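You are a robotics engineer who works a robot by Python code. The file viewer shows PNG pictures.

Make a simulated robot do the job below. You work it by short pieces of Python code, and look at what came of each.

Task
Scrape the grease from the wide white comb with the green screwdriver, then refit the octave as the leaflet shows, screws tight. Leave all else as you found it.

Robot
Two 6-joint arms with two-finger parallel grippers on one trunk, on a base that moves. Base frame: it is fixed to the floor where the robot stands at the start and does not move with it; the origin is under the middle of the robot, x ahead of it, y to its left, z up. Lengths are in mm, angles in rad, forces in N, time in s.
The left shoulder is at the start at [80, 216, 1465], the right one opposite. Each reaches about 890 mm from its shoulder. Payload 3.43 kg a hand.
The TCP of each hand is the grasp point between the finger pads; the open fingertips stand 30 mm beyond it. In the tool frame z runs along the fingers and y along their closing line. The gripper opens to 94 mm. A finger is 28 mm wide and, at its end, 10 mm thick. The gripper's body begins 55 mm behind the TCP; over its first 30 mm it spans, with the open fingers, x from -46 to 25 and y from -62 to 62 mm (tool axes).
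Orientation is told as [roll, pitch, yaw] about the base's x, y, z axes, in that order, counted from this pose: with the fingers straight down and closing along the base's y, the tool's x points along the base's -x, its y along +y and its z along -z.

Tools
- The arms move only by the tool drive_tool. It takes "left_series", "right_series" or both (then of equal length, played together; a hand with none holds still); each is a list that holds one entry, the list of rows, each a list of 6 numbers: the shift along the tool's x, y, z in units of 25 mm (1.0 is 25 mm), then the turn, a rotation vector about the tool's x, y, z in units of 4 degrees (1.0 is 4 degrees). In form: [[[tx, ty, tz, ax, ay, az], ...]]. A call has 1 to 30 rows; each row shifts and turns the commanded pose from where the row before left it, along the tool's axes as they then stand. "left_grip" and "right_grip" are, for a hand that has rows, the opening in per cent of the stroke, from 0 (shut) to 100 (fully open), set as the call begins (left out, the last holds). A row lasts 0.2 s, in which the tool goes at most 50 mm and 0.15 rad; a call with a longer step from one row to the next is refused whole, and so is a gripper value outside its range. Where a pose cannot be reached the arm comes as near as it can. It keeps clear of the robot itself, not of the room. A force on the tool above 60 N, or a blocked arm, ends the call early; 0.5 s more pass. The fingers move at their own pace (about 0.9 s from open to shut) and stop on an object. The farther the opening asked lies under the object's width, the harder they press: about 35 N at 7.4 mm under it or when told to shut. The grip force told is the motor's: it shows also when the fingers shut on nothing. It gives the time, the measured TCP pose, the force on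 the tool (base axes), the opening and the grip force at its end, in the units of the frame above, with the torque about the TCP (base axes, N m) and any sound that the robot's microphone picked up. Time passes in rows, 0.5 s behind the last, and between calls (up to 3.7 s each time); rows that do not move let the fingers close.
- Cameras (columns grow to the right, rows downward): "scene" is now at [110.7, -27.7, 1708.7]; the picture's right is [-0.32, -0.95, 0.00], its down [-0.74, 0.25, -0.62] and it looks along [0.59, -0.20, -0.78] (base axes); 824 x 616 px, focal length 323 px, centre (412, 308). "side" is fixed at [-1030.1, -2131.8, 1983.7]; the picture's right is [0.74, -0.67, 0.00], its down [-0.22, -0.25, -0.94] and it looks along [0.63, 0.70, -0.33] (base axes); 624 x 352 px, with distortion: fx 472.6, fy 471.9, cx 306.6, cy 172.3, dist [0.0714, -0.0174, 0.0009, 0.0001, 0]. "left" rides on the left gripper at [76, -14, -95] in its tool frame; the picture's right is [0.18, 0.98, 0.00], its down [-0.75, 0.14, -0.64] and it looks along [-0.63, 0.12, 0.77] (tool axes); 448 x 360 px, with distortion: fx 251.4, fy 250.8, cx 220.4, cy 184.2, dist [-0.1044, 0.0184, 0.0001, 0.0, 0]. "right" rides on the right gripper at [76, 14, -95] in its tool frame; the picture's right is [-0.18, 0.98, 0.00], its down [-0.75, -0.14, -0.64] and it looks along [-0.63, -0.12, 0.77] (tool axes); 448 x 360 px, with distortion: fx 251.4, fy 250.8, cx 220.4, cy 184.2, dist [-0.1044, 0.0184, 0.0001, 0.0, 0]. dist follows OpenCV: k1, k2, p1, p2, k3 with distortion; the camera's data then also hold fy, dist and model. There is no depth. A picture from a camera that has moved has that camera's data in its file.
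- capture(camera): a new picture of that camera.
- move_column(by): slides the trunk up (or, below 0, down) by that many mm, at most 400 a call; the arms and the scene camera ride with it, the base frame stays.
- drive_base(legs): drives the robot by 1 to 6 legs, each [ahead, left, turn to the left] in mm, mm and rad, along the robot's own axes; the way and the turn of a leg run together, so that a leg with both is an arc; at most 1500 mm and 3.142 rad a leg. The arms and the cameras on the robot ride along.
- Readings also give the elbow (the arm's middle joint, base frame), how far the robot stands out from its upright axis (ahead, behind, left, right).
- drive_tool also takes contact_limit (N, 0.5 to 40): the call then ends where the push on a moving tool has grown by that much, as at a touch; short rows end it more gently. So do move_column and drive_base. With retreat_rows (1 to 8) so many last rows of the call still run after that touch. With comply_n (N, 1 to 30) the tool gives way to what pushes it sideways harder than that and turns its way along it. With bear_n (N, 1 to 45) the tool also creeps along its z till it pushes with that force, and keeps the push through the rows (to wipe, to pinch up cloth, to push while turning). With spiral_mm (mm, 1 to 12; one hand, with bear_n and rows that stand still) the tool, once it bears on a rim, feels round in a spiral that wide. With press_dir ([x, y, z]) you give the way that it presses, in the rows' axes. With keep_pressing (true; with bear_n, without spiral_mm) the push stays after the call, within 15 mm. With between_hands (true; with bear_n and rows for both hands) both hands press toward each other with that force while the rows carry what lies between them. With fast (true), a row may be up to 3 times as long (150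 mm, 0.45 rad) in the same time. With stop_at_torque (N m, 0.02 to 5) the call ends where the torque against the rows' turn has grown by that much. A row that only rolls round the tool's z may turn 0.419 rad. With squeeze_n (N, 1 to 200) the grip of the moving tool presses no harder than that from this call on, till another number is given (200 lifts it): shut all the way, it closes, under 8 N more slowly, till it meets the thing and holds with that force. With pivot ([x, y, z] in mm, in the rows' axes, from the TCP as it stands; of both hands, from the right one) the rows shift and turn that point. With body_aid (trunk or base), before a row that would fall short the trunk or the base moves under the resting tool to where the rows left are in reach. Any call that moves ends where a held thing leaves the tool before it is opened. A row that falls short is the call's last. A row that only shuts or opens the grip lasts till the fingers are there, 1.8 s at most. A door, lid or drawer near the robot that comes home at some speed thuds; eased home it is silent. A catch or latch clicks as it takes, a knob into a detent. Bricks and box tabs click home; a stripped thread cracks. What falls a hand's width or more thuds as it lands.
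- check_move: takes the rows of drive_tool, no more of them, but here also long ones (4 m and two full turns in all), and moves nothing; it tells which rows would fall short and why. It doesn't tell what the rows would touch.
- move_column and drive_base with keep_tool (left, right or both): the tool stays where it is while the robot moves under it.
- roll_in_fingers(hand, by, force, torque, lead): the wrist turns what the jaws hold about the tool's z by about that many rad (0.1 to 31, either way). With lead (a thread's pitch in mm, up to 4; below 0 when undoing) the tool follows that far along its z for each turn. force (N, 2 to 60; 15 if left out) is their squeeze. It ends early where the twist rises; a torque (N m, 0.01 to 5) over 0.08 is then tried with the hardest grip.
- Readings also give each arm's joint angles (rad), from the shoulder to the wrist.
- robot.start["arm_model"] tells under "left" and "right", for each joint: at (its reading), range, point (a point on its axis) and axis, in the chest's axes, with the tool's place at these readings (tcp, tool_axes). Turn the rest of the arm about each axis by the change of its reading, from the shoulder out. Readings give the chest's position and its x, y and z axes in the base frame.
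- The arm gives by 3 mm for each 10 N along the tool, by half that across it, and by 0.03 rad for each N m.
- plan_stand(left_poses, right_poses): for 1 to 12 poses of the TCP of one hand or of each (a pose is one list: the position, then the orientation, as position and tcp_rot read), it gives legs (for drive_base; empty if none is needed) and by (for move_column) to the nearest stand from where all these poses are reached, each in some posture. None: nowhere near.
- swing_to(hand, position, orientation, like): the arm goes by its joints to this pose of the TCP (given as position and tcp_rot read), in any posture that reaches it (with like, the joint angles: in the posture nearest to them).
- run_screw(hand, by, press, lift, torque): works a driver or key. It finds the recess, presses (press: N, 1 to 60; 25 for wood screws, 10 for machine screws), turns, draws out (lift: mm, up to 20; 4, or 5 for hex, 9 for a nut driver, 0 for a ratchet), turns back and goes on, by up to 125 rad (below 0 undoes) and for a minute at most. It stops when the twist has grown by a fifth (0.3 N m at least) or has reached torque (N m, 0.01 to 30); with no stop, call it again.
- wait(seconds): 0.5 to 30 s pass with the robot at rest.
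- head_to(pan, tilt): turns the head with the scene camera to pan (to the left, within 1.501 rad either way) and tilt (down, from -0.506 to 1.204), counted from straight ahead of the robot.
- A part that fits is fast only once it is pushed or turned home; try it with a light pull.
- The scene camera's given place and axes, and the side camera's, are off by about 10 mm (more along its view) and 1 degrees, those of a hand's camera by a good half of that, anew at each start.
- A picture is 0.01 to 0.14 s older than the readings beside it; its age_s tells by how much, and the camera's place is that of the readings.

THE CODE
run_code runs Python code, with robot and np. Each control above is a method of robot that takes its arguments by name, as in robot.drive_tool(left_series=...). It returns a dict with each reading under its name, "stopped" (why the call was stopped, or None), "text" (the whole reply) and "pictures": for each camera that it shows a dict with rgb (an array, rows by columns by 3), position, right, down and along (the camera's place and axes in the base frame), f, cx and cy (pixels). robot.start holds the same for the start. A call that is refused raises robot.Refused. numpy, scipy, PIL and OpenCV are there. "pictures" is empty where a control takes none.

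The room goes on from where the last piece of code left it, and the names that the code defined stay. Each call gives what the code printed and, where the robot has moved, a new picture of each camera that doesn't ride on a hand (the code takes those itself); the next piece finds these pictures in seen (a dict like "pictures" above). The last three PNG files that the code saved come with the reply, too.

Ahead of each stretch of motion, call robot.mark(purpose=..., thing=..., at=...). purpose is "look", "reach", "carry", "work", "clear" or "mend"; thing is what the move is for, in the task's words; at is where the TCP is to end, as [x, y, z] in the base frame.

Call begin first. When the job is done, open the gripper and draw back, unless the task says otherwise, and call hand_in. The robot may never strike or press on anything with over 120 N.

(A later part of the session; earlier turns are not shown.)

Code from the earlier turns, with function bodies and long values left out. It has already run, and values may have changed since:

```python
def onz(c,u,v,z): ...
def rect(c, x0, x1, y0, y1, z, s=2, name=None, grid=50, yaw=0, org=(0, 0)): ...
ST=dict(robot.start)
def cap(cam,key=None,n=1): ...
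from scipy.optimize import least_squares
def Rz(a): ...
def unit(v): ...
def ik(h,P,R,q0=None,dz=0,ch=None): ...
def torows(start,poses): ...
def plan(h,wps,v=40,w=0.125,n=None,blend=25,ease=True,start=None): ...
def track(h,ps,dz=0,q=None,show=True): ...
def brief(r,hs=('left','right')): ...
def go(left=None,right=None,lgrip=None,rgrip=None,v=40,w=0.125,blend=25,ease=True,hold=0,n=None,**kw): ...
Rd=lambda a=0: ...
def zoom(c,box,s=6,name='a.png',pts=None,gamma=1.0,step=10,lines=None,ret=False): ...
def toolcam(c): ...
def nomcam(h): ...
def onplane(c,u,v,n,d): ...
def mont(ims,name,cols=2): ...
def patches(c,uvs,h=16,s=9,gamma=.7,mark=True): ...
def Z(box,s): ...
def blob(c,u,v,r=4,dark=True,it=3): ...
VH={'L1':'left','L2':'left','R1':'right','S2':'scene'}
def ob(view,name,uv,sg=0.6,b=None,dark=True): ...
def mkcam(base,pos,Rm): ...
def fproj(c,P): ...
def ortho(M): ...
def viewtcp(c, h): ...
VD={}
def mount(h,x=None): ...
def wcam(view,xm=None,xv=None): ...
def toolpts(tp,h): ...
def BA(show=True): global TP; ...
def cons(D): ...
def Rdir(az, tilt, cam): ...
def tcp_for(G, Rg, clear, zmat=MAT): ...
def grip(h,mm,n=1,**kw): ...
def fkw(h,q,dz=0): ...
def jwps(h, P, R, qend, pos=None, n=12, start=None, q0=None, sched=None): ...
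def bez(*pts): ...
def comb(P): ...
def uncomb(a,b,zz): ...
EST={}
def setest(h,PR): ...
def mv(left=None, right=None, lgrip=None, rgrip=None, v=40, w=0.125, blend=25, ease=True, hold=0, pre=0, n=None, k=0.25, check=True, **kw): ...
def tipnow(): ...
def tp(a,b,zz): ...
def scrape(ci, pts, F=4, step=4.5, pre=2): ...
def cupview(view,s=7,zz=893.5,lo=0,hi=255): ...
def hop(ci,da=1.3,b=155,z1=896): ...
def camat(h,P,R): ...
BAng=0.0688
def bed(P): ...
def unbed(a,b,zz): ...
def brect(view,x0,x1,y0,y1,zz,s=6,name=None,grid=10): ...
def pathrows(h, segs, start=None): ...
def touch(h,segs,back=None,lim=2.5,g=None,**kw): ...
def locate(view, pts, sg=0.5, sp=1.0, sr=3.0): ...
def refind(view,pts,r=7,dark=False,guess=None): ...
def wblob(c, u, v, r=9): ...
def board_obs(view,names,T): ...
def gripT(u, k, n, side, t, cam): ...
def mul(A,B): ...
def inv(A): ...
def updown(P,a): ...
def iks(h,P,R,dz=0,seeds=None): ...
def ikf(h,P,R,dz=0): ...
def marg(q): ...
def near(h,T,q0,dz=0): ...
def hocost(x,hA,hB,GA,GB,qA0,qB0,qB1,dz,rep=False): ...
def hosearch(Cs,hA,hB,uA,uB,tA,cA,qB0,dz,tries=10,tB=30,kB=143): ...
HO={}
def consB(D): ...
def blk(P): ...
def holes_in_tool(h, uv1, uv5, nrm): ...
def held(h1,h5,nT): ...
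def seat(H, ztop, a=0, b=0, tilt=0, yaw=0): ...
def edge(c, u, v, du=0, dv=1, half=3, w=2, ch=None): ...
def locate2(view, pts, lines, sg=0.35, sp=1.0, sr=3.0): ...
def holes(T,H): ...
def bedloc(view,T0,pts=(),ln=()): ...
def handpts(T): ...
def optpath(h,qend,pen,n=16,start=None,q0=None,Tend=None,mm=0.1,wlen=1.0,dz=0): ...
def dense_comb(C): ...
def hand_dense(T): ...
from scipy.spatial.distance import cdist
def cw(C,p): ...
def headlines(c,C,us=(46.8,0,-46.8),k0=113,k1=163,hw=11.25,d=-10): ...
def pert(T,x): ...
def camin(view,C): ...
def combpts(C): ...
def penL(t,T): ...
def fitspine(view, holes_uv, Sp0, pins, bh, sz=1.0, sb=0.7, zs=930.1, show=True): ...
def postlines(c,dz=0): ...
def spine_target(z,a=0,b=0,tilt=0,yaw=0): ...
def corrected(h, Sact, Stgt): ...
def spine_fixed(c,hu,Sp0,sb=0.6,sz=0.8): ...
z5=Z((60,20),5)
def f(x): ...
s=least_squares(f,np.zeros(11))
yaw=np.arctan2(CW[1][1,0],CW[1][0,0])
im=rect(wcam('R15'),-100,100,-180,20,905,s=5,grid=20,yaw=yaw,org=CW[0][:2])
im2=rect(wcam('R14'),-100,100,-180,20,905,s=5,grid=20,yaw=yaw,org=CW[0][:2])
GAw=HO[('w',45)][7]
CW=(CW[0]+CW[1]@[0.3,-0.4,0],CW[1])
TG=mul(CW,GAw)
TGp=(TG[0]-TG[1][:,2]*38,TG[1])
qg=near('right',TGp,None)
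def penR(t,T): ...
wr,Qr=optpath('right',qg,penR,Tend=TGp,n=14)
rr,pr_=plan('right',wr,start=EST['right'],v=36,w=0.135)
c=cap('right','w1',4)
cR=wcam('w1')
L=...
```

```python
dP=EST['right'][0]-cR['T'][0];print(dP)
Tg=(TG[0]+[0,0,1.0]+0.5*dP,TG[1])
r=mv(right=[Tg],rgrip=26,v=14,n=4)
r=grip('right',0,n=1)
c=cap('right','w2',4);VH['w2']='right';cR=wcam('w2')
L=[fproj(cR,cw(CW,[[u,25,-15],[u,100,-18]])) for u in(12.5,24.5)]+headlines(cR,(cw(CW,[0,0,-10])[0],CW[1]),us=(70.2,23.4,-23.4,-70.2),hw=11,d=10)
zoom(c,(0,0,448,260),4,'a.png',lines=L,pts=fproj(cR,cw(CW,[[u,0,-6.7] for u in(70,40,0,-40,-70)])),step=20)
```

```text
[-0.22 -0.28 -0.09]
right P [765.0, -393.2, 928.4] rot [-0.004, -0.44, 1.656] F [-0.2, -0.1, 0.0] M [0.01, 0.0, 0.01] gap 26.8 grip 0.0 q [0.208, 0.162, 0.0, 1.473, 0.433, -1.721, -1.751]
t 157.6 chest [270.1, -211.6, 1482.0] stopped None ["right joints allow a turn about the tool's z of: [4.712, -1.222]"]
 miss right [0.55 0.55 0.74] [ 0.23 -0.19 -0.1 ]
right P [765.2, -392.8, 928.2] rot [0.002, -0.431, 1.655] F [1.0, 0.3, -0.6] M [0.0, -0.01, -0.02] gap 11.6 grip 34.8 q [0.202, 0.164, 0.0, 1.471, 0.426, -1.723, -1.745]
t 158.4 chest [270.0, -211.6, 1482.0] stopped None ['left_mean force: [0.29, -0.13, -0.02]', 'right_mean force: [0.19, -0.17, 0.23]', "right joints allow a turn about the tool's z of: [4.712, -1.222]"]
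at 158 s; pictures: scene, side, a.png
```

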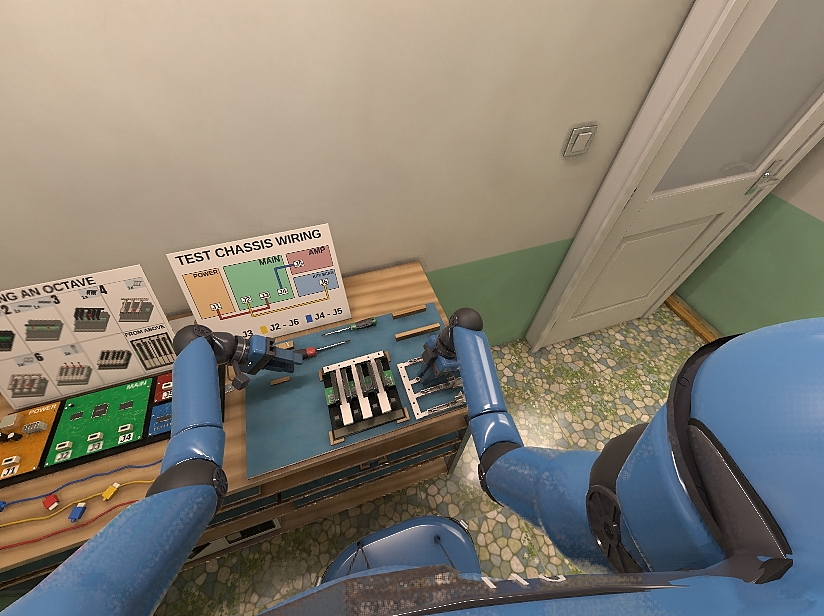

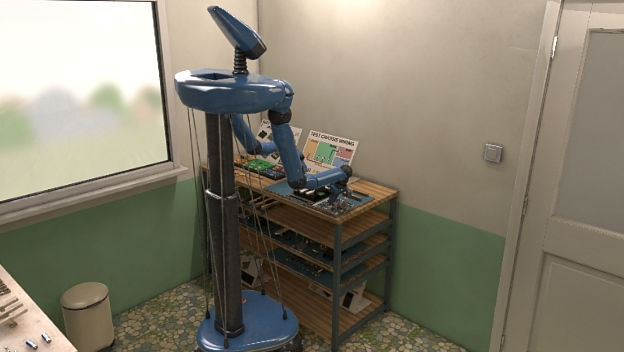

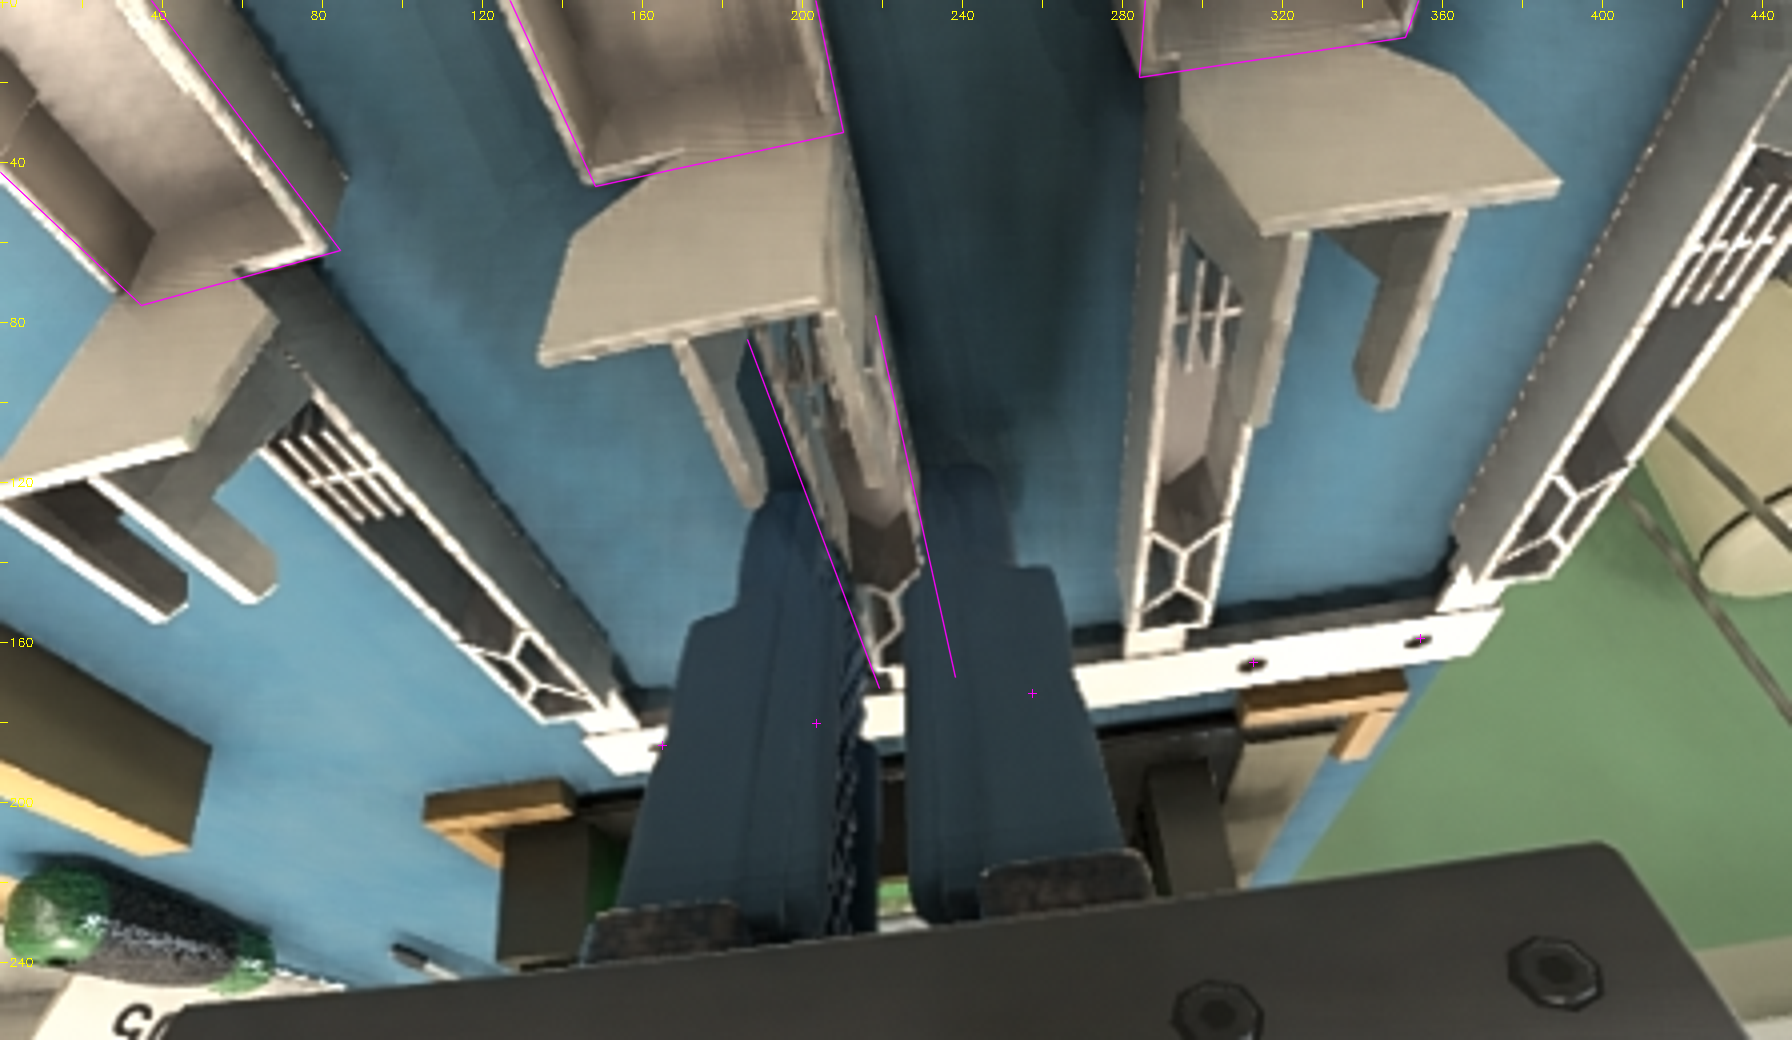

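```python
HAw=mul(inv(cR['T']),CW);print('tool in comb',inv(HAw))
CHw=HO[('w',45)][1];TAw=mul(CHw,inv(HAw));GBw=gripT(23.4,142,-2.4,1,np.radians(30),1);TBw=mul(CHw,GBw);TBwp=(TBw[0]-TBw[1][:,2]*45,TBw[1])
qa,e,m=ik('right',*TAw,HO[('w',45)][2]);print(TAw[0],qa,e,m)
qb,e,m=ik('left',*TBwp,HO[('w',45)][3]);print(TBwp[0],qb,e,m)
def floorz(P):
    B=np.array([bed(p) for p in P]);dd=np.maximum(np.maximum(-165-B[:,0],B[:,0]-15),np.abs(B[:,1])-92)
    return 893+np.clip((22-dd)/14,0,1)*72
def penR(t,T):
    cp=dense_comb(mul(T,HAw));hd=hand_dense(T)
    return np.r_[np.maximum(0,floorz(cp)+min(250*t,35)-cp[:,2]).max(),np.maximum(0,893+min(400*t,50)-hd[:,2].min())]
wr,Qr=optpath('right',qa,penR,Tend=TAw,n=18)
for T,q in zip(wr,Qr):
    cp=dense_comb(mul(T,HAw));print(np.round(T[0]),'clear %.0f zmin %.0f hand %.0f'%((cp[:,2]-floorz(cp)).min(),cp[:,2].min(),hand_dense(T)[:,2].min()),np.round(q,2))
```

```text
tool in comb (array([ 18.72,  59.67, -35.15]), array([[-0.  , -1.  , -0.  ],
       [ 0.91,  0.  , -0.42],
       [ 0.42, -0.  ,  0.91]]))
[ 825.24 -352.   1096.3 ] [ 0.35  0.22  0.    1.14  1.89 -1.6   0.23] 1.2248926597920881e-12 0.40420087278477035
[ 700.96 -292.38 1165.04] [-0.66 -0.05  0.    2.23  0.24 -1.18  1.32] 3.184238826535619e-13 0.33706073218569044
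[ 785. -381.  992.] clear 8 zmin 933 hand 968 [ 0.27  0.19  0.    1.55  0.68 -1.81 -1.59]
[ 795. -376. 1054.] clear 85 zmin 978 hand 1026 [ 0.32  0.22  0.    1.62  0.9  -1.87 -1.44]
[ 796. -375. 1106.] clear 125 zmin 1018 hand 1060 [ 0.36  0.24  0.    1.69  1.08 -1.91 -1.31]
[ 795. -373. 1141.] clear 153 zmin 1046 hand 1084 [ 0.38  0.24  0.    1.74  1.19 -1.91 -1.21]
[ 796. -369. 1160.] clear 168 zmin 1061 hand 1096 [ 0.38  0.23  0.    1.78  1.25 -1.87 -1.15]
[ 801. -362. 1165.] clear 171 zmin 1064 hand 1098 [ 0.37  0.21  0.    1.81  1.26 -1.8  -1.1 ]
[ 808. -356. 1160.] clear 165 zmin 1058 hand 1091 [ 0.36  0.19  0.    1.82  1.23 -1.72 -1.06]
[ 816. -351. 1149.] clear 152 zmin 1045 hand 1080 [ 0.34  0.17  0.    1.82  1.19 -1.65 -1.01]
[ 822. -347. 1136.] clear 129 zmin 1029 hand 1066 [ 0.32  0.15  0.    1.8   1.17 -1.6  -0.94]
[ 826. -346. 1124.] clear 120 zmin 1013 hand 1054 [ 0.32  0.15  0.    1.76  1.16 -1.58 -0.85]
[ 827. -345. 1116.] clear 109 zmin 1002 hand 1045 [ 0.32  0.16  0.    1.71  1.19 -1.58 -0.74]
[ 827. -344. 1113.] clear 106 zmin 999 hand 1042 [ 0.33  0.18  0.    1.65  1.25 -1.6  -0.6 ]
[ 825. -345. 1114.] clear 111 zmin 1004 hand 1046 [ 0.34  0.2   0.    1.57  1.34 -1.63 -0.45]
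[ 824. -346. 1117.] clear 123 zmin 1016 hand 1054 [ 0.35  0.22  0.    1.49  1.45 -1.66 -0.3 ]
[ 822. -347. 1118.] clear 129 zmin 1033 hand 1053 [ 0.36  0.23  0.    1.41  1.56 -1.67 -0.15]
[ 822. -348. 1116.] clear 92 zmin 1050 hand 1045 [ 0.36  0.23  0.    1.32  1.67 -1.66 -0.02]
[ 824. -350. 1109.] clear 91 zmin 1051 hand 1016 [ 0.35  0.23  0.    1.23  1.78 -1.64  0.11]
[ 825. -352. 1096.] clear 77 zmin 1042 hand 986 [ 0.35  0.22  0.    1.14  1.89 -1.6   0.23]
at 158 s; pictures: none, as the robot has not moved
```

```python
def penR(t,T):
    cp=dense_comb(mul(T,HAw));hd=hand_dense(T)
    return np.r_[np.maximum(0,893+min(330*t,85)-cp[:,2].min()),np.maximum(0,893+min(330*t,60)-hd[:,2].min())]
wr,Qr=optpath('right',qa,penR,Tend=TAw,n=20)
N=22
rr,pr_=plan('right',wr,n=N,start=EST['right'])
def penL(t,T):
    i=min(N-1,int(round(t*N))-1);hd=hand_dense(T)
    d=cdist(dense_comb(mul(pr_[i],HAw)),hd).min()
    return np.r_[np.maximum(0,min(70,28+200*(1-t))-d),np.maximum(0,min(952+200*t,985)-hd[:,2].min())]
wl,Ql=optpath('left',qb,penL,Tend=TBwp,n=N)
rl,pl_=plan('left',wl,n=N,start=EST['left'])
track('left',pl_);track('right',pr_)
for a,b in zip(pl_,pr_):
    cp=dense_comb(mul(b,HAw))
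    print(np.round(a[0]),np.round(b[0]),'%.0f %.0f'%(cdist(cp,hand_dense(a)).min(),cdist(hand_dense(a),hand_dense(b)).min()),'zmin L %.0f R %.0f comb %.0f clear %.0f xmax %.0f'%(hand_dense(a)[:,2].min(),hand_dense(b)[:,2].min(),cp[:,2].min(),(cp[:,2]-floorz(cp)).min(),max(cp[:,0].max(),hand_dense(a)[:,0].max())))
for rw in(rl,rr): print(np.linalg.norm(np.array(rw)[:,3:],axis=1).max()*4/57.3,np.linalg.norm(np.array(rw)[:,:3],axis=1).max()*25)
```

```text
left rows 22 ik err 0.0 margin 0.32 dq 0.09 q [-0.66 -0.05  0.    2.23  0.24 -1.18  1.32]
right rows 22 ik err 0.0 margin 0.10 dq 0.18 q [ 0.35  0.22  0.    1.14  1.89 -1.6   0.23]
[ 847.  -51. 1001.] [ 770. -390.  947.] 245 279 zmin L 958 R 919 comb 909 clear -9 xmax 893
[ 844.  -63. 1012.] [ 778. -385.  979.] 227 271 zmin L 970 R 950 comb 938 clear -17 xmax 889
[ 839.  -75. 1023.] [ 784. -379. 1006.] 204 258 zmin L 981 R 977 comb 959 clear 11 xmax 883
[ 834.  -88. 1033.] [ 789. -373. 1026.] 178 232 zmin L 991 R 996 comb 972 clear 35 xmax 878
[ 828. -101. 1042.] [ 793. -369. 1041.] 151 208 zmin L 1000 R 1010 comb 979 clear 50 xmax 872
[ 822. -115. 1050.] [ 797. -365. 1052.] 126 184 zmin L 1008 R 1019 comb 980 clear 63 xmax 877
[ 816. -129. 1057.] [ 800. -362. 1059.] 102 163 zmin L 1015 R 1025 comb 980 clear 73 xmax 880
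[ 810. -142. 1065.] [ 804. -360. 1064.] 83 143 zmin L 1023 R 1029 comb 979 clear 81 xmax 882
[ 802. -155. 1073.] [ 806. -358. 1068.] 68 126 zmin L 1031 R 1032 comb 978 clear 85 xmax 883
[ 794. -167. 1082.] [ 809. -357. 1071.] 59 111 zmin L 1040 R 1035 comb 978 clear 85 xmax 883
[ 786. -179. 1091.] [ 811. -357. 1074.] 56 99 zmin L 1049 R 1033 comb 980 clear 81 xmax 883
[ 777. -191. 1100.] [ 812. -356. 1077.] 59 89 zmin L 1058 R 1032 comb 983 clear 80 xmax 881
[ 768. -202. 1108.] [ 814. -356. 1079.] 61 82 zmin L 1066 R 1029 comb 987 clear 82 xmax 879
[ 759. -214. 1117.] [ 815. -355. 1082.] 60 77 zmin L 1075 R 1026 comb 994 clear 85 xmax 877
[ 750. -225. 1124.] [ 816. -355. 1084.] 63 76 zmin L 1082 R 1023 comb 1002 clear 77 xmax 875
[ 742. -236. 1131.] [ 817. -354. 1086.] 58 77 zmin L 1089 R 1022 comb 1012 clear 70 xmax 873
[ 735. -247. 1137.] [ 819. -353. 1088.] 56 81 zmin L 1095 R 1020 comb 1023 clear 64 xmax 871
[ 727. -258. 1143.] [ 820. -352. 1090.] 51 88 zmin L 1101 R 1013 comb 1028 clear 66 xmax 882
[ 719. -269. 1149.] [ 822. -351. 1092.] 47 98 zmin L 1108 R 1003 comb 1034 clear 69 xmax 894
[ 711. -280. 1156.] [ 823. -351. 1094.] 46 108 zmin L 1115 R 994 comb 1037 clear 72 xmax 906
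[ 704. -289. 1162.] [ 825. -352. 1096.] 39 102 zmin L 1121 R 988 comb 1040 clear 75 xmax 914
[ 701. -292. 1165.] [ 825. -352. 1096.] 36 99 zmin L 1124 R 986 comb 1042 clear 77 xmax 917
0.05313154900928975 17.0040468683674
0.12716145240951865 33.667316232119795
at 158 s; pictures: none, as the robot has not moved
```

```python
robot.mark(purpose='carry',thing='wide white comb (hand-over to turn it right side up)',at=[float(x) for x in TAw[0]])
r=mv(left=wl,right=wr,lgrip=38,n=22,hold=1)
c=cap('right','w3',4);VH['w3']='right';c2=cap('left','w3l',4);VH['w3l']='left'
cR=wcam('w3');cL=wcam('w3l');Cw=mul(cR['T'],HAw);US=(70.2,23.4,-23.4,-70.2)
zoom(c2,(80,40,400,220),5,'a.png',lines=headlines(cL,Cw,us=US,hw=10.95),pts=fproj(cL,cw(Cw,[[u,0,-3.5] for u in(70,40,0,-40,-70)])),gamma=1.5)
zoom(c,(0,0,448,260),3,'b.png',lines=headlines(cR,(cw(Cw,[0,0,-10])[0],Cw[1]),us=US,hw=11,d=10),pts=fproj(cR,cw(Cw,[[u,0,-6.7] for u in(70,40,0,-40,-70)])),step=20)
```

```text
left P [700.8, -291.6, 1163.6] rot [-1.032, -0.014, 0.704] F [-0.6, 0.1, -0.4] M [0.0, 0.01, -0.05] gap 38.7 grip 0.1 q [-0.649, -0.044, 0.0, 2.224, 0.257, -1.178, 1.311]
right P [825.0, -351.9, 1095.2] rot [1.922, 0.421, -0.168] F [0.3, -0.4, -0.8] M [0.0, 0.02, -0.08] gap 11.6 grip 35.1 q [0.342, 0.227, 0.0, 1.122, 1.89, -1.604, 0.223]
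t 163.9 chest [270.0, -211.7, 1482.0] stopped None ["left joints allow a turn about the tool's z of: [4.189, -1.571]", "right joints allow a turn about the tool's z of: [2.793, -3.142]"]
 miss left [-0.16  0.78 -1.44] [-0.11  0.18 -0.  ]
 miss right [-0.24  0.1  -1.1 ] [0.12 0.01 0.1 ]
at 164 s; pictures: scene, side, a.png, b.png
```

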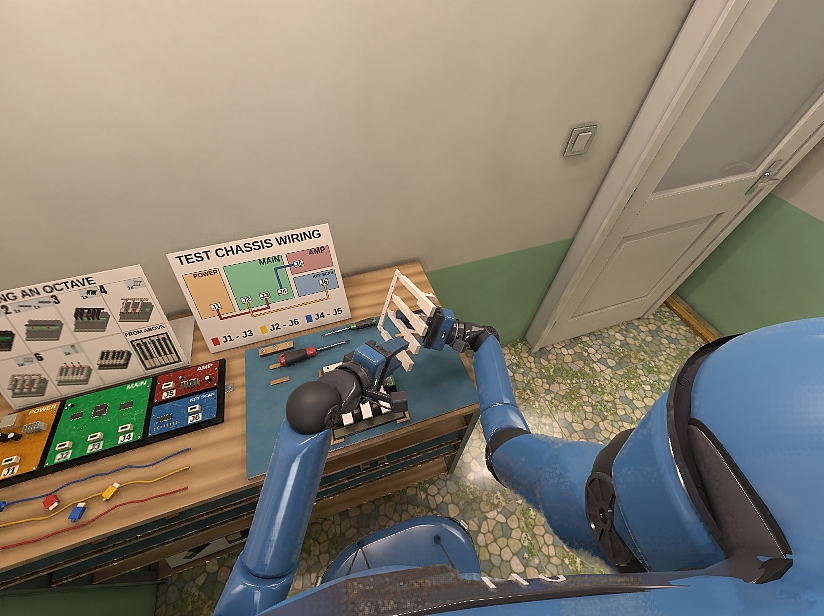

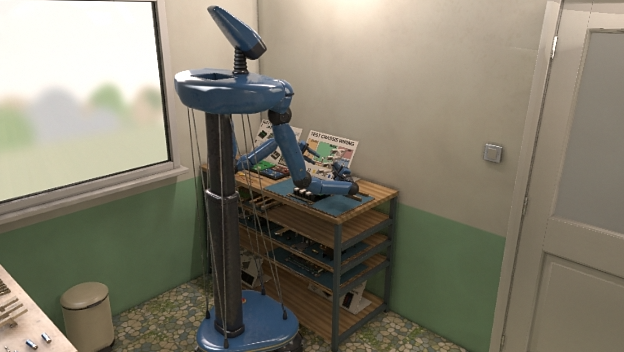

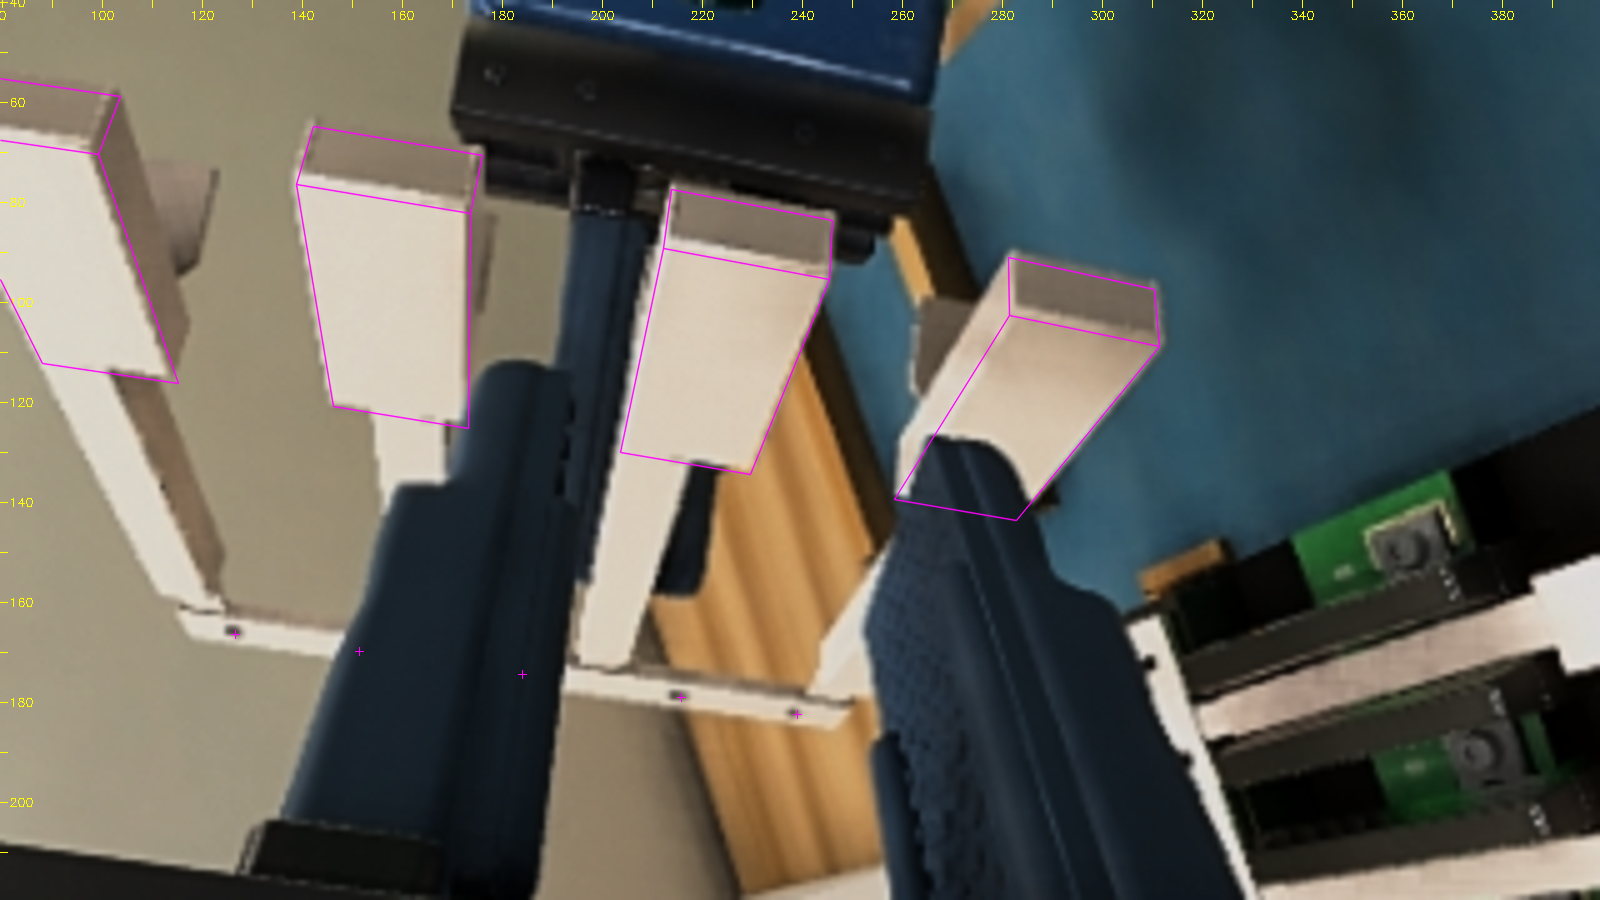

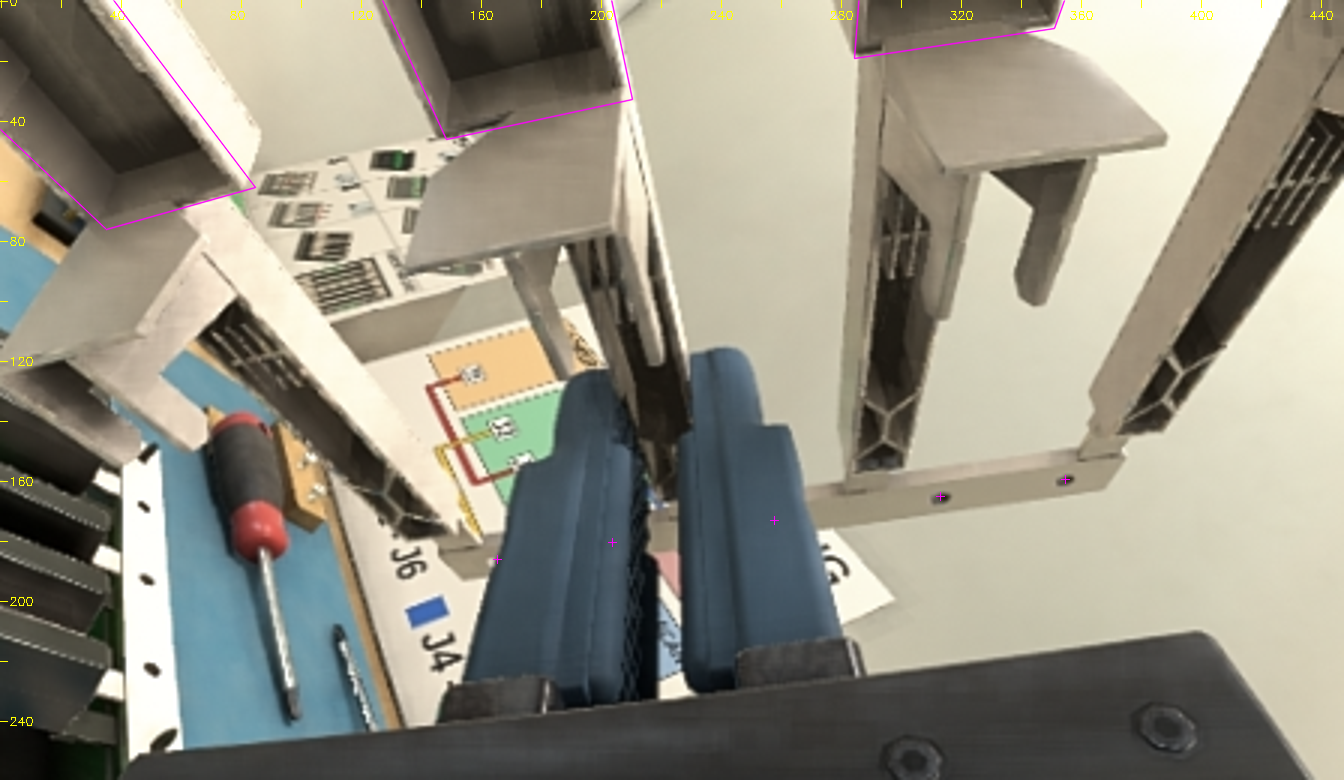

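```python
TB=mul(Cw,GBw);dP=EST['left'][0]-cL['T'][0];print(dP)
TBc=(TB[0]+0.7*dP-Cw[1][:,2]*0.9-Cw[1][:,0]*0.1,TB[1])
robot.mark(purpose='reach',thing='wide white comb (E key head)',at=[float(x) for x in TB[0]])
r=mv(left=[TBc],lgrip=32,v=16,n=5)
c2=cap('left','w4l',4);VH['w4l']='left';cL=wcam('w4l');print('tool in comb',mul(inv(Cw),cL['T'])[0],GBw[0])
zoom(c2,(20,60,400,240),4,'a.png',lines=headlines(cL,Cw,us=US,hw=10.95),pts=fproj(cL,cw(Cw,[[u,0,-3.5] for u in(70,40,0,-40,-70)])),gamma=1.2)
```

```text
[ 0.42 -0.75  0.33]
left P [727.1, -323.5, 1140.2] rot [-1.034, -0.025, 0.704] F [0.0, 0.5, -1.1] M [0.0, -0.01, 0.02] gap 31.4 grip 0.1 q [-0.688, 0.026, 0.0, 2.061, 0.225, -1.077, 1.314]
t 165.3 chest [270.0, -211.8, 1482.0] stopped None ["left joints allow a turn about the tool's z of: [4.189, -1.571]"]
 miss left [ 0.38 -0.35 -0.45] [ 0.12 -0.31 -0.12]
tool in comb [ 23.19 156.74  21.17] [ 23.4  156.65  22.97]
at 165 s; pictures: scene, side, a.png
```

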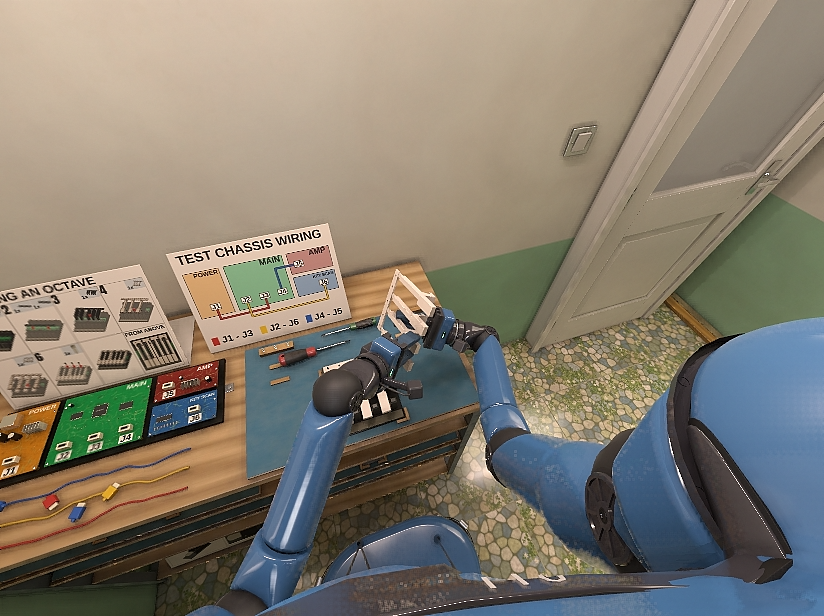

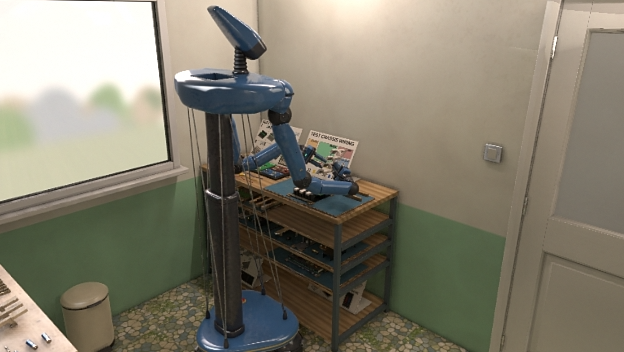

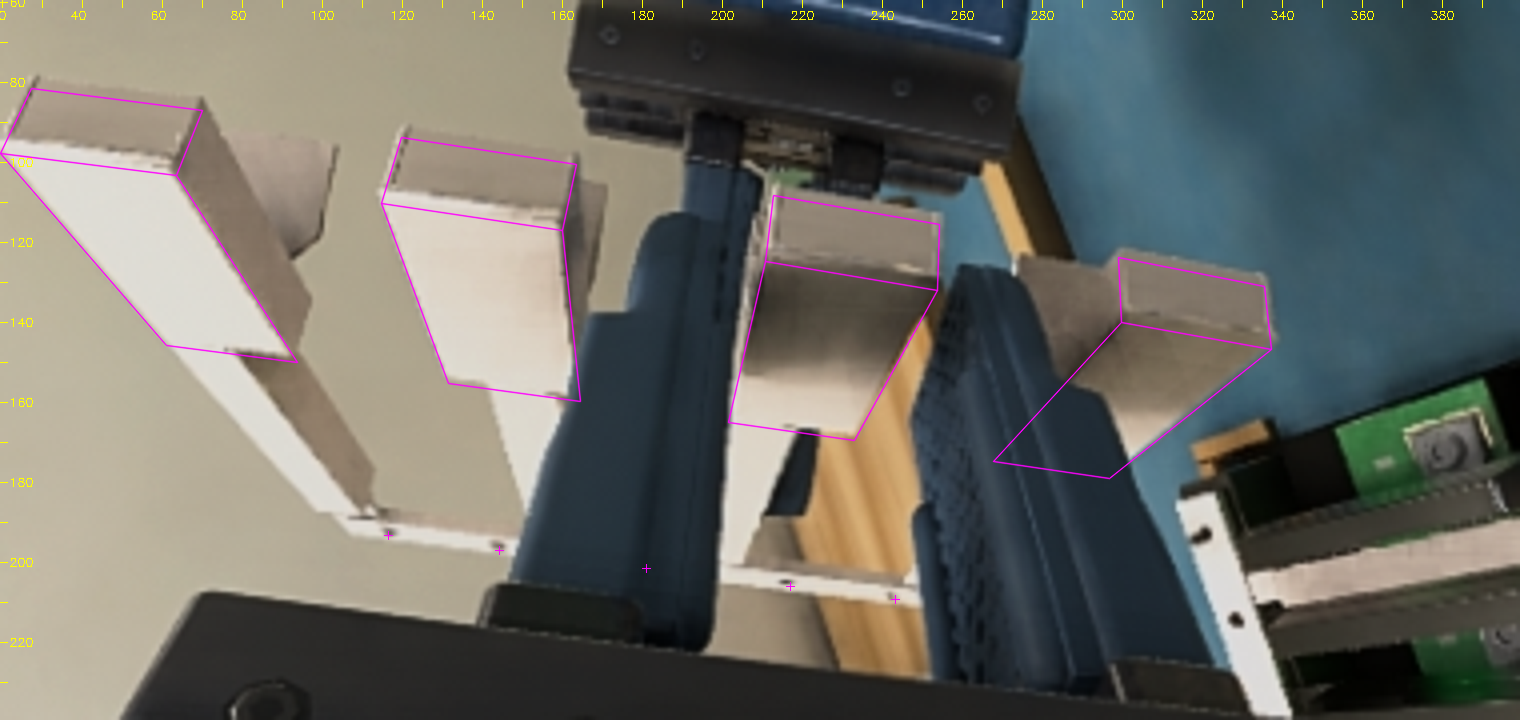

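```python
r=grip('left',0,n=1,squeeze_n=200);brief(r,['right'])
assert 20.5<ST['left_finger_gap']<23 and ST['left_grasp_force']>30
P,R=EST['right'];Pb=P-R[:,2]*55-R[:,0]*12
print('hand zmin',hand_dense((Pb,R))[:,2].min(),hand_dense((Pb,R))[np.argmin(hand_dense((Pb,R))[:,2])])
robot.mark(purpose='clear',thing='wide white comb (right hand lets go)',at=[float(x) for x in Pb])
r=mv(right=[(Pb,R)],rgrip=28,pre=2,v=25,n=4);brief(r,['left'])
c=cap('right','w5',4);VH['w5']='right';c2=cap('left','w5l',4);VH['w5l']='left';cR=wcam('w5');cL=wcam('w5l')
zoom(c2,(10,70,350,220),5,'a.png',gamma=1.5)
zoom(c,(0,0,448,260),3,'b.png',lines=headlines(cR,(cw(Cw,[0,0,-10])[0],Cw[1]),us=US,hw=11,d=10),pts=fproj(cR,cw(Cw,[[u,0,-6.7] for u in(70,40,0,-40,-70)])),step=20)
```

```text
left P [727.4, -323.5, 1139.9] rot [-1.034, -0.025, 0.704] F [-0.1, 0.2, 0.3] M [0.0, 0.01, 0.01] gap 22.0 grip 34.9 q [-0.686, 0.028, 0.0, 2.059, 0.225, -1.077, 1.314]
t 166.1 chest [270.0, -211.7, 1482.0] stopped None ['left_mean force: [0.08, 0.11, 0.09]', 'right_mean force: [-0.32, 0.2, -0.9]', "left joints allow a turn about the tool's z of: [4.189, -1.571]"]
right P [825.0, -351.9, 1095.2] rot [1.922, 0.421, -0.17] F [0.4, 0.3, -0.7] M [-0.07, -0.04, -0.01] gap 11.6 grip 35.1 q [0.342, 0.227, 0.0, 1.122, 1.89, -1.604, 0.222]
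t 166.1 chest [270.0, -211.7, 1482.0] stopped None ['left_mean force: [0.08, 0.11, 0.09]', 'right_mean force: [-0.32, 0.2, -0.9]', "left joints allow a turn about the tool's z of: [4.189, -1.571]"]
hand zmin 963.4278372135577 [ 736.98 -592.88  963.43]
right P [820.1, -402.6, 1073.8] rot [1.922, 0.421, -0.17] F [0.1, 0.0, 0.2] M [-0.01, -0.01, -0.02] gap 28.3 grip 0.1 q [0.461, 0.3, 0.0, 0.944, 1.852, -1.744, 0.155]
t 168.2 chest [270.0, -211.6, 1482.0] stopped None ["right joints allow a turn about the tool's z of: [2.793, -3.142]"]
 miss right [ 0.45  0.86 -0.13] [ 0.09  0.01 -0.04]
left P [727.4, -323.4, 1139.7] rot [-1.033, -0.024, 0.704] F [0.3, -0.4, -0.3] M [-0.02, 0.03, -0.02] gap 21.9 grip 34.9 q [-0.686, 0.028, 0.0, 2.059, 0.225, -1.079, 1.314]
t 168.2 chest [270.0, -211.6, 1482.0] stopped None ["right joints allow a turn about the tool's z of: [2.793, -3.142]"]
at 168 s; pictures: scene, side, a.png, b.png
```

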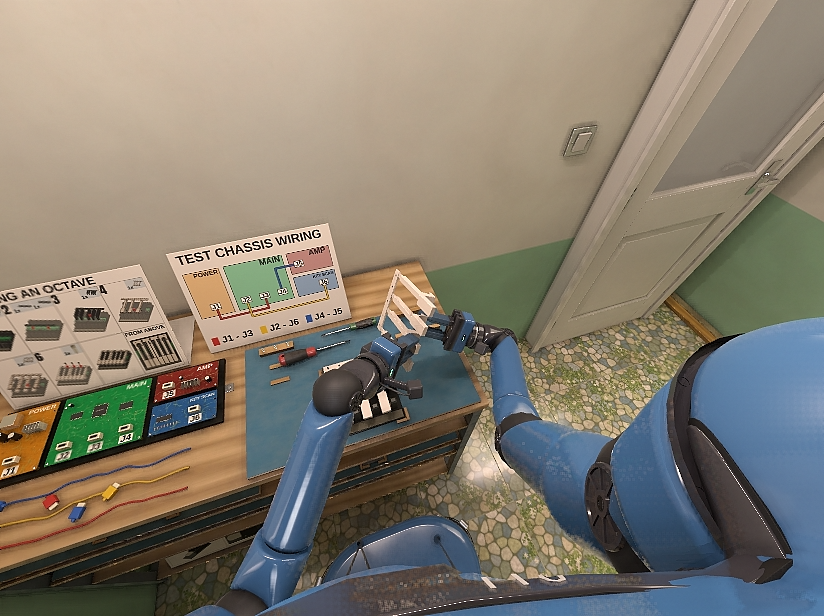

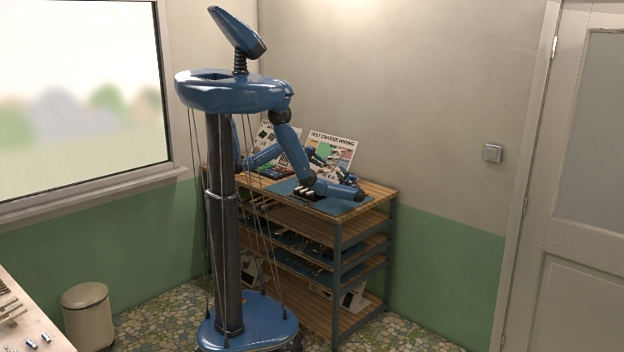

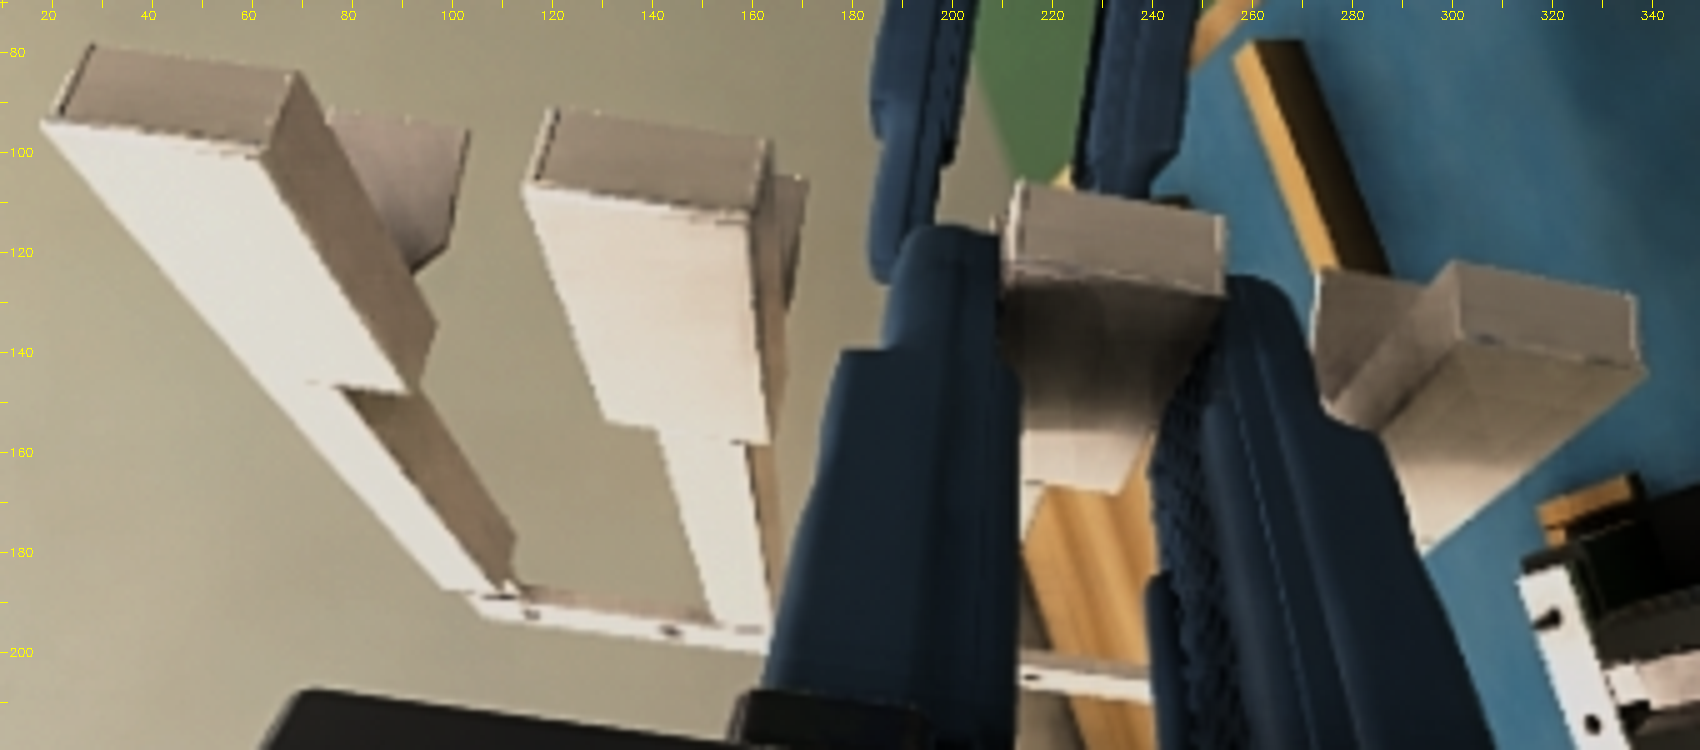

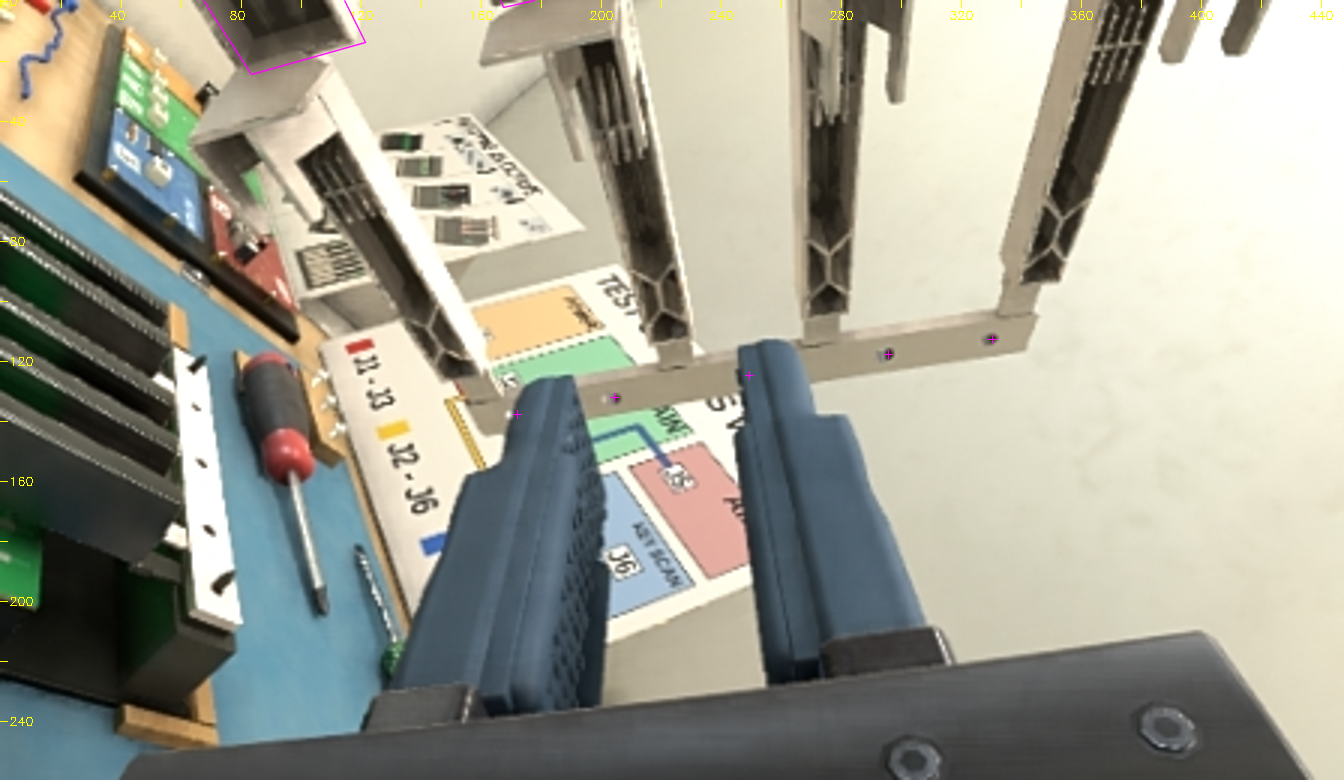

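```python
z5=Z((10,70),5);m=mount('left')
obw=[(-70.2,-1,1,1,(92,44)),(-70.2,1,1,1,(300,72)),(-70.2,-1,1,0,(40,122)),(-70.2,1,1,0,(265,160)),(-70.2,1,0,0,(410,393)),
(-23.4,-1,1,1,(553,108)),(-23.4,1,1,1,(771,139)),(-23.4,-1,1,0,(522,183)),(-23.4,1,1,0,(752,222)),(-23.4,-1,0,0,(607,420)),(-23.4,1,0,0,(770,444)),
(23.4,-1,1,1,(1018,180)),(23.4,1,1,1,(1224,216)),(23.4,1,1,0,(1226,297)),(23.4,1,0,0,(1118,493)),(70.2,-1,1,1,(1455,261)),(70.2,1,1,1,(1636,295)),(70.2,1,1,0,(1645,373))]
hw_=[(-70,(531,614)),(-40,(671,631)),(40,(1033,678))]
H0=mul(inv(cL['T']),Cw)
def f(x):
    H=pert(H0,x);hw,d,k1,k0=10.95+x[6],9.85+x[7],163+x[8],112.6+x[9]
    W=[[u+s*hw,k1 if fr else k0,-d if bo else 0] for u,s,fr,bo,uv in obw]
    r1=(fproj(m,cw(H,W))-np.array([z5(*o[4]) for o in obw])).ravel()/0.5
    r2=(fproj(m,cw(H,[[u,0,-3.5+x[10]] for u,p in hw_]))-np.array([z5(*p) for u,p in hw_])).ravel()/0.3
    return np.r_[r1,r2,x[:3]/1.5,x[3:6]/6,x[6:]/[.3,.5,.5,.7,.5]]
s=least_squares(f,np.zeros(11));print(s.x,np.round(s.fun[:42]*0.5,1),np.sqrt(np.diag(np.linalg.inv(s.jac.T@s.jac))))
Cw_t=pert(H0,s.x);print('tool in comb',inv(Cw_t))
Hw=(cw(Cw_t,[0,0,-3.5+s.x[10]])[0],Cw_t[1])
tip=mul(inv(Cw_t),(np.zeros(3),np.eye(3)));print('corner',cw(tip,[[13.6,0,29.3],[-13.6,0,29.3]]))
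TILTW=np.radians(3.7)
Th1=seat(Hw,998,tilt=TILTW*0.5);qh=near('left',Th1,None);print(Th1[0],qh, near('left',seat(Hw,937.5,tilt=TILTW),None))
zt=unit([0,.707,-.707]);xt=np.array([-1.,0,0]);RW=np.array([xt,np.cross(zt,xt),zt]).T;RW=Rz(BAng)@RW
camp=unbed(0,-70,940)+210*unit(Rz(BAng)@[-.34,-.70,.63]);PW=camp-RW@mount('right')['position'];qw=near('right',(PW,RW),None);print(PW,qw,fproj(camat('right',PW,RW),[unbed(0,b,940) for b in(70,0,-70)]),hand_dense((PW,RW))[:,2].min())
```

```text
[ 0.39  0.91 -0.86 -3.02  0.79 -2.56 -0.12  0.2  -0.03  0.59 -0.48] [-1.7 -0.2 -0.5 -0.3  0.8  0.5 -0.1 -1.4  1.2  0.  -0.4 -0.4 -0.2  0.1  0.8  1.2  0.1  0.1  0.1 -0.1  0.5 -0.3  0.3  0.1  0.5  0.1 -0.4  0.4  0.
 -0.2 -0.4 -0.4 -0.4  0.  -0.4  0.3 -0.2 -0.1 -0.2  0.3  0.9  0.1] [0.08 0.41 0.13 2.75 1.51 1.21 0.07 0.15 0.39 0.44 0.4 ]
tool in comb (array([ 23.2 , 155.37,  21.94]), array([[ 0.  ,  1.  ,  0.  ],
       [ 0.87, -0.  , -0.5 ],
       [-0.5 ,  0.  , -0.87]]))
corner [[ 23.31 152.6  -10.24]
 [ 23.19 129.     3.28]]
[ 686.36 -192.33 1028.93] [-0.75 -0.04  0.    2.02 -0.33 -1.61  0.68] [-0.73 -0.06  0.    1.87 -0.3  -1.47  0.71]
[ 852.5  -363.1   996.92] [ 0.24  0.44  0.    1.16  0.77 -1.76 -0.15] [[331.19  46.38]
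 [297.3   64.69]
 [249.86  90.92]] 954.4963961396927
at 168 s; pictures: none, as the robot has not moved
```

```python
TILTW=np.radians(4.1)
Th1=seat(Hw,996,tilt=TILTW*0.6);qh=near('left',Th1,None)
def penL(t,T):
    cp=combpts(mul(T,Cw_t));return np.maximum(0,min(964+150*(1-t),1010)-cp[:,2])
wl,Ql=optpath('left',qh,penL,Tend=Th1,n=14)
N=16
rl,pl_=plan('left',wl,n=N,start=EST['left'])
def penR(t,T):
    i=min(N-1,int(round(t*N))-1);hd=hand_dense(T)
    d=min(cdist(dense_comb(mul(pl_[j],Cw_t)),hd).min() for j in range(max(0,i-1),i+1))
    return np.r_[np.maximum(0,min(30+100*t,45,35+100*(1-t))-d),np.maximum(0,954-hd[:,2].min())]
wr,Qr=optpath('right',qw,penR,Tend=(PW,RW),n=N)
rr,pr_=plan('right',wr,n=N,start=EST['right'])
track('left',pl_);track('right',pr_)
for a,b in zip(pl_,pr_):
    print(np.round(a[0]),np.round(b[0]),'%.0f %.0f'%(cdist(dense_comb(mul(a,Cw_t)),hand_dense(b)).min(),cdist(hand_dense(a),hand_dense(b)).min()),'zmin R %.0f comb %.0f xmax %.0f'%(hand_dense(b)[:,2].min(),combpts(mul(a,Cw_t))[:,2].min(),combpts(mul(a,Cw_t))[:,0].max()))
for rw in(rl,rr): print(np.linalg.norm(np.array(rw)[:,3:],axis=1).max()*4/57.3,np.linalg.norm(np.array(rw)[:,:3],axis=1).max()*25)
```

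```text
left rows 16 ik err 0.0 margin 0.39 dq 0.06 q [-0.74 -0.03  0.    2.01 -0.32 -1.62  0.67]
right rows 16 ik err 0.0 margin 0.19 dq 0.08 q [ 0.24  0.44  0.    1.16  0.77 -1.76 -0.15]
[ 725. -319. 1138.] [ 821. -403. 1071.] 59 102 zmin R 968 comb 1036 xmax 916
[ 723. -310. 1134.] [ 822. -402. 1066.] 61 107 zmin R 975 comb 1036 xmax 912
[ 720. -301. 1129.] [ 824. -401. 1060.] 64 111 zmin R 975 comb 1035 xmax 909
[ 718. -293. 1125.] [ 825. -400. 1055.] 68 116 zmin R 976 comb 1035 xmax 905
[ 715. -284. 1120.] [ 827. -399. 1049.] 71 120 zmin R 978 comb 1031 xmax 901
[ 712. -276. 1116.] [ 829. -397. 1044.] 70 125 zmin R 977 comb 1028 xmax 898
[ 710. -268. 1111.] [ 831. -396. 1038.] 71 130 zmin R 978 comb 1025 xmax 894
[ 707. -259. 1105.] [ 832. -395. 1033.] 74 135 zmin R 978 comb 1022 xmax 890
[ 705. -251. 1099.] [ 834. -393. 1028.] 76 140 zmin R 980 comb 1018 xmax 886
[ 702. -242. 1092.] [ 836. -392. 1023.] 72 146 zmin R 981 comb 1014 xmax 882
[ 699. -233. 1084.] [ 838. -389. 1018.] 67 152 zmin R 977 comb 1009 xmax 877
[ 697. -224. 1073.] [ 841. -386. 1012.] 61 157 zmin R 971 comb 1002 xmax 873
[ 694. -214. 1061.] [ 844. -380. 1007.] 55 163 zmin R 965 comb 993 xmax 868
[ 691. -204. 1046.] [ 848. -373. 1002.] 45 164 zmin R 960 comb 982 xmax 862
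[ 688. -196. 1034.] [ 851. -366.  998.] 37 157 zmin R 956 comb 972 xmax 858
[ 687. -192. 1029.] [ 852. -363.  997.] 35 154 zmin R 954 comb 968 xmax 855
0.07802501303632804 17.77596337288246
0.08634399875253564 9.667074732743137
at 168 s; pictures: none, as the robot has not moved
```

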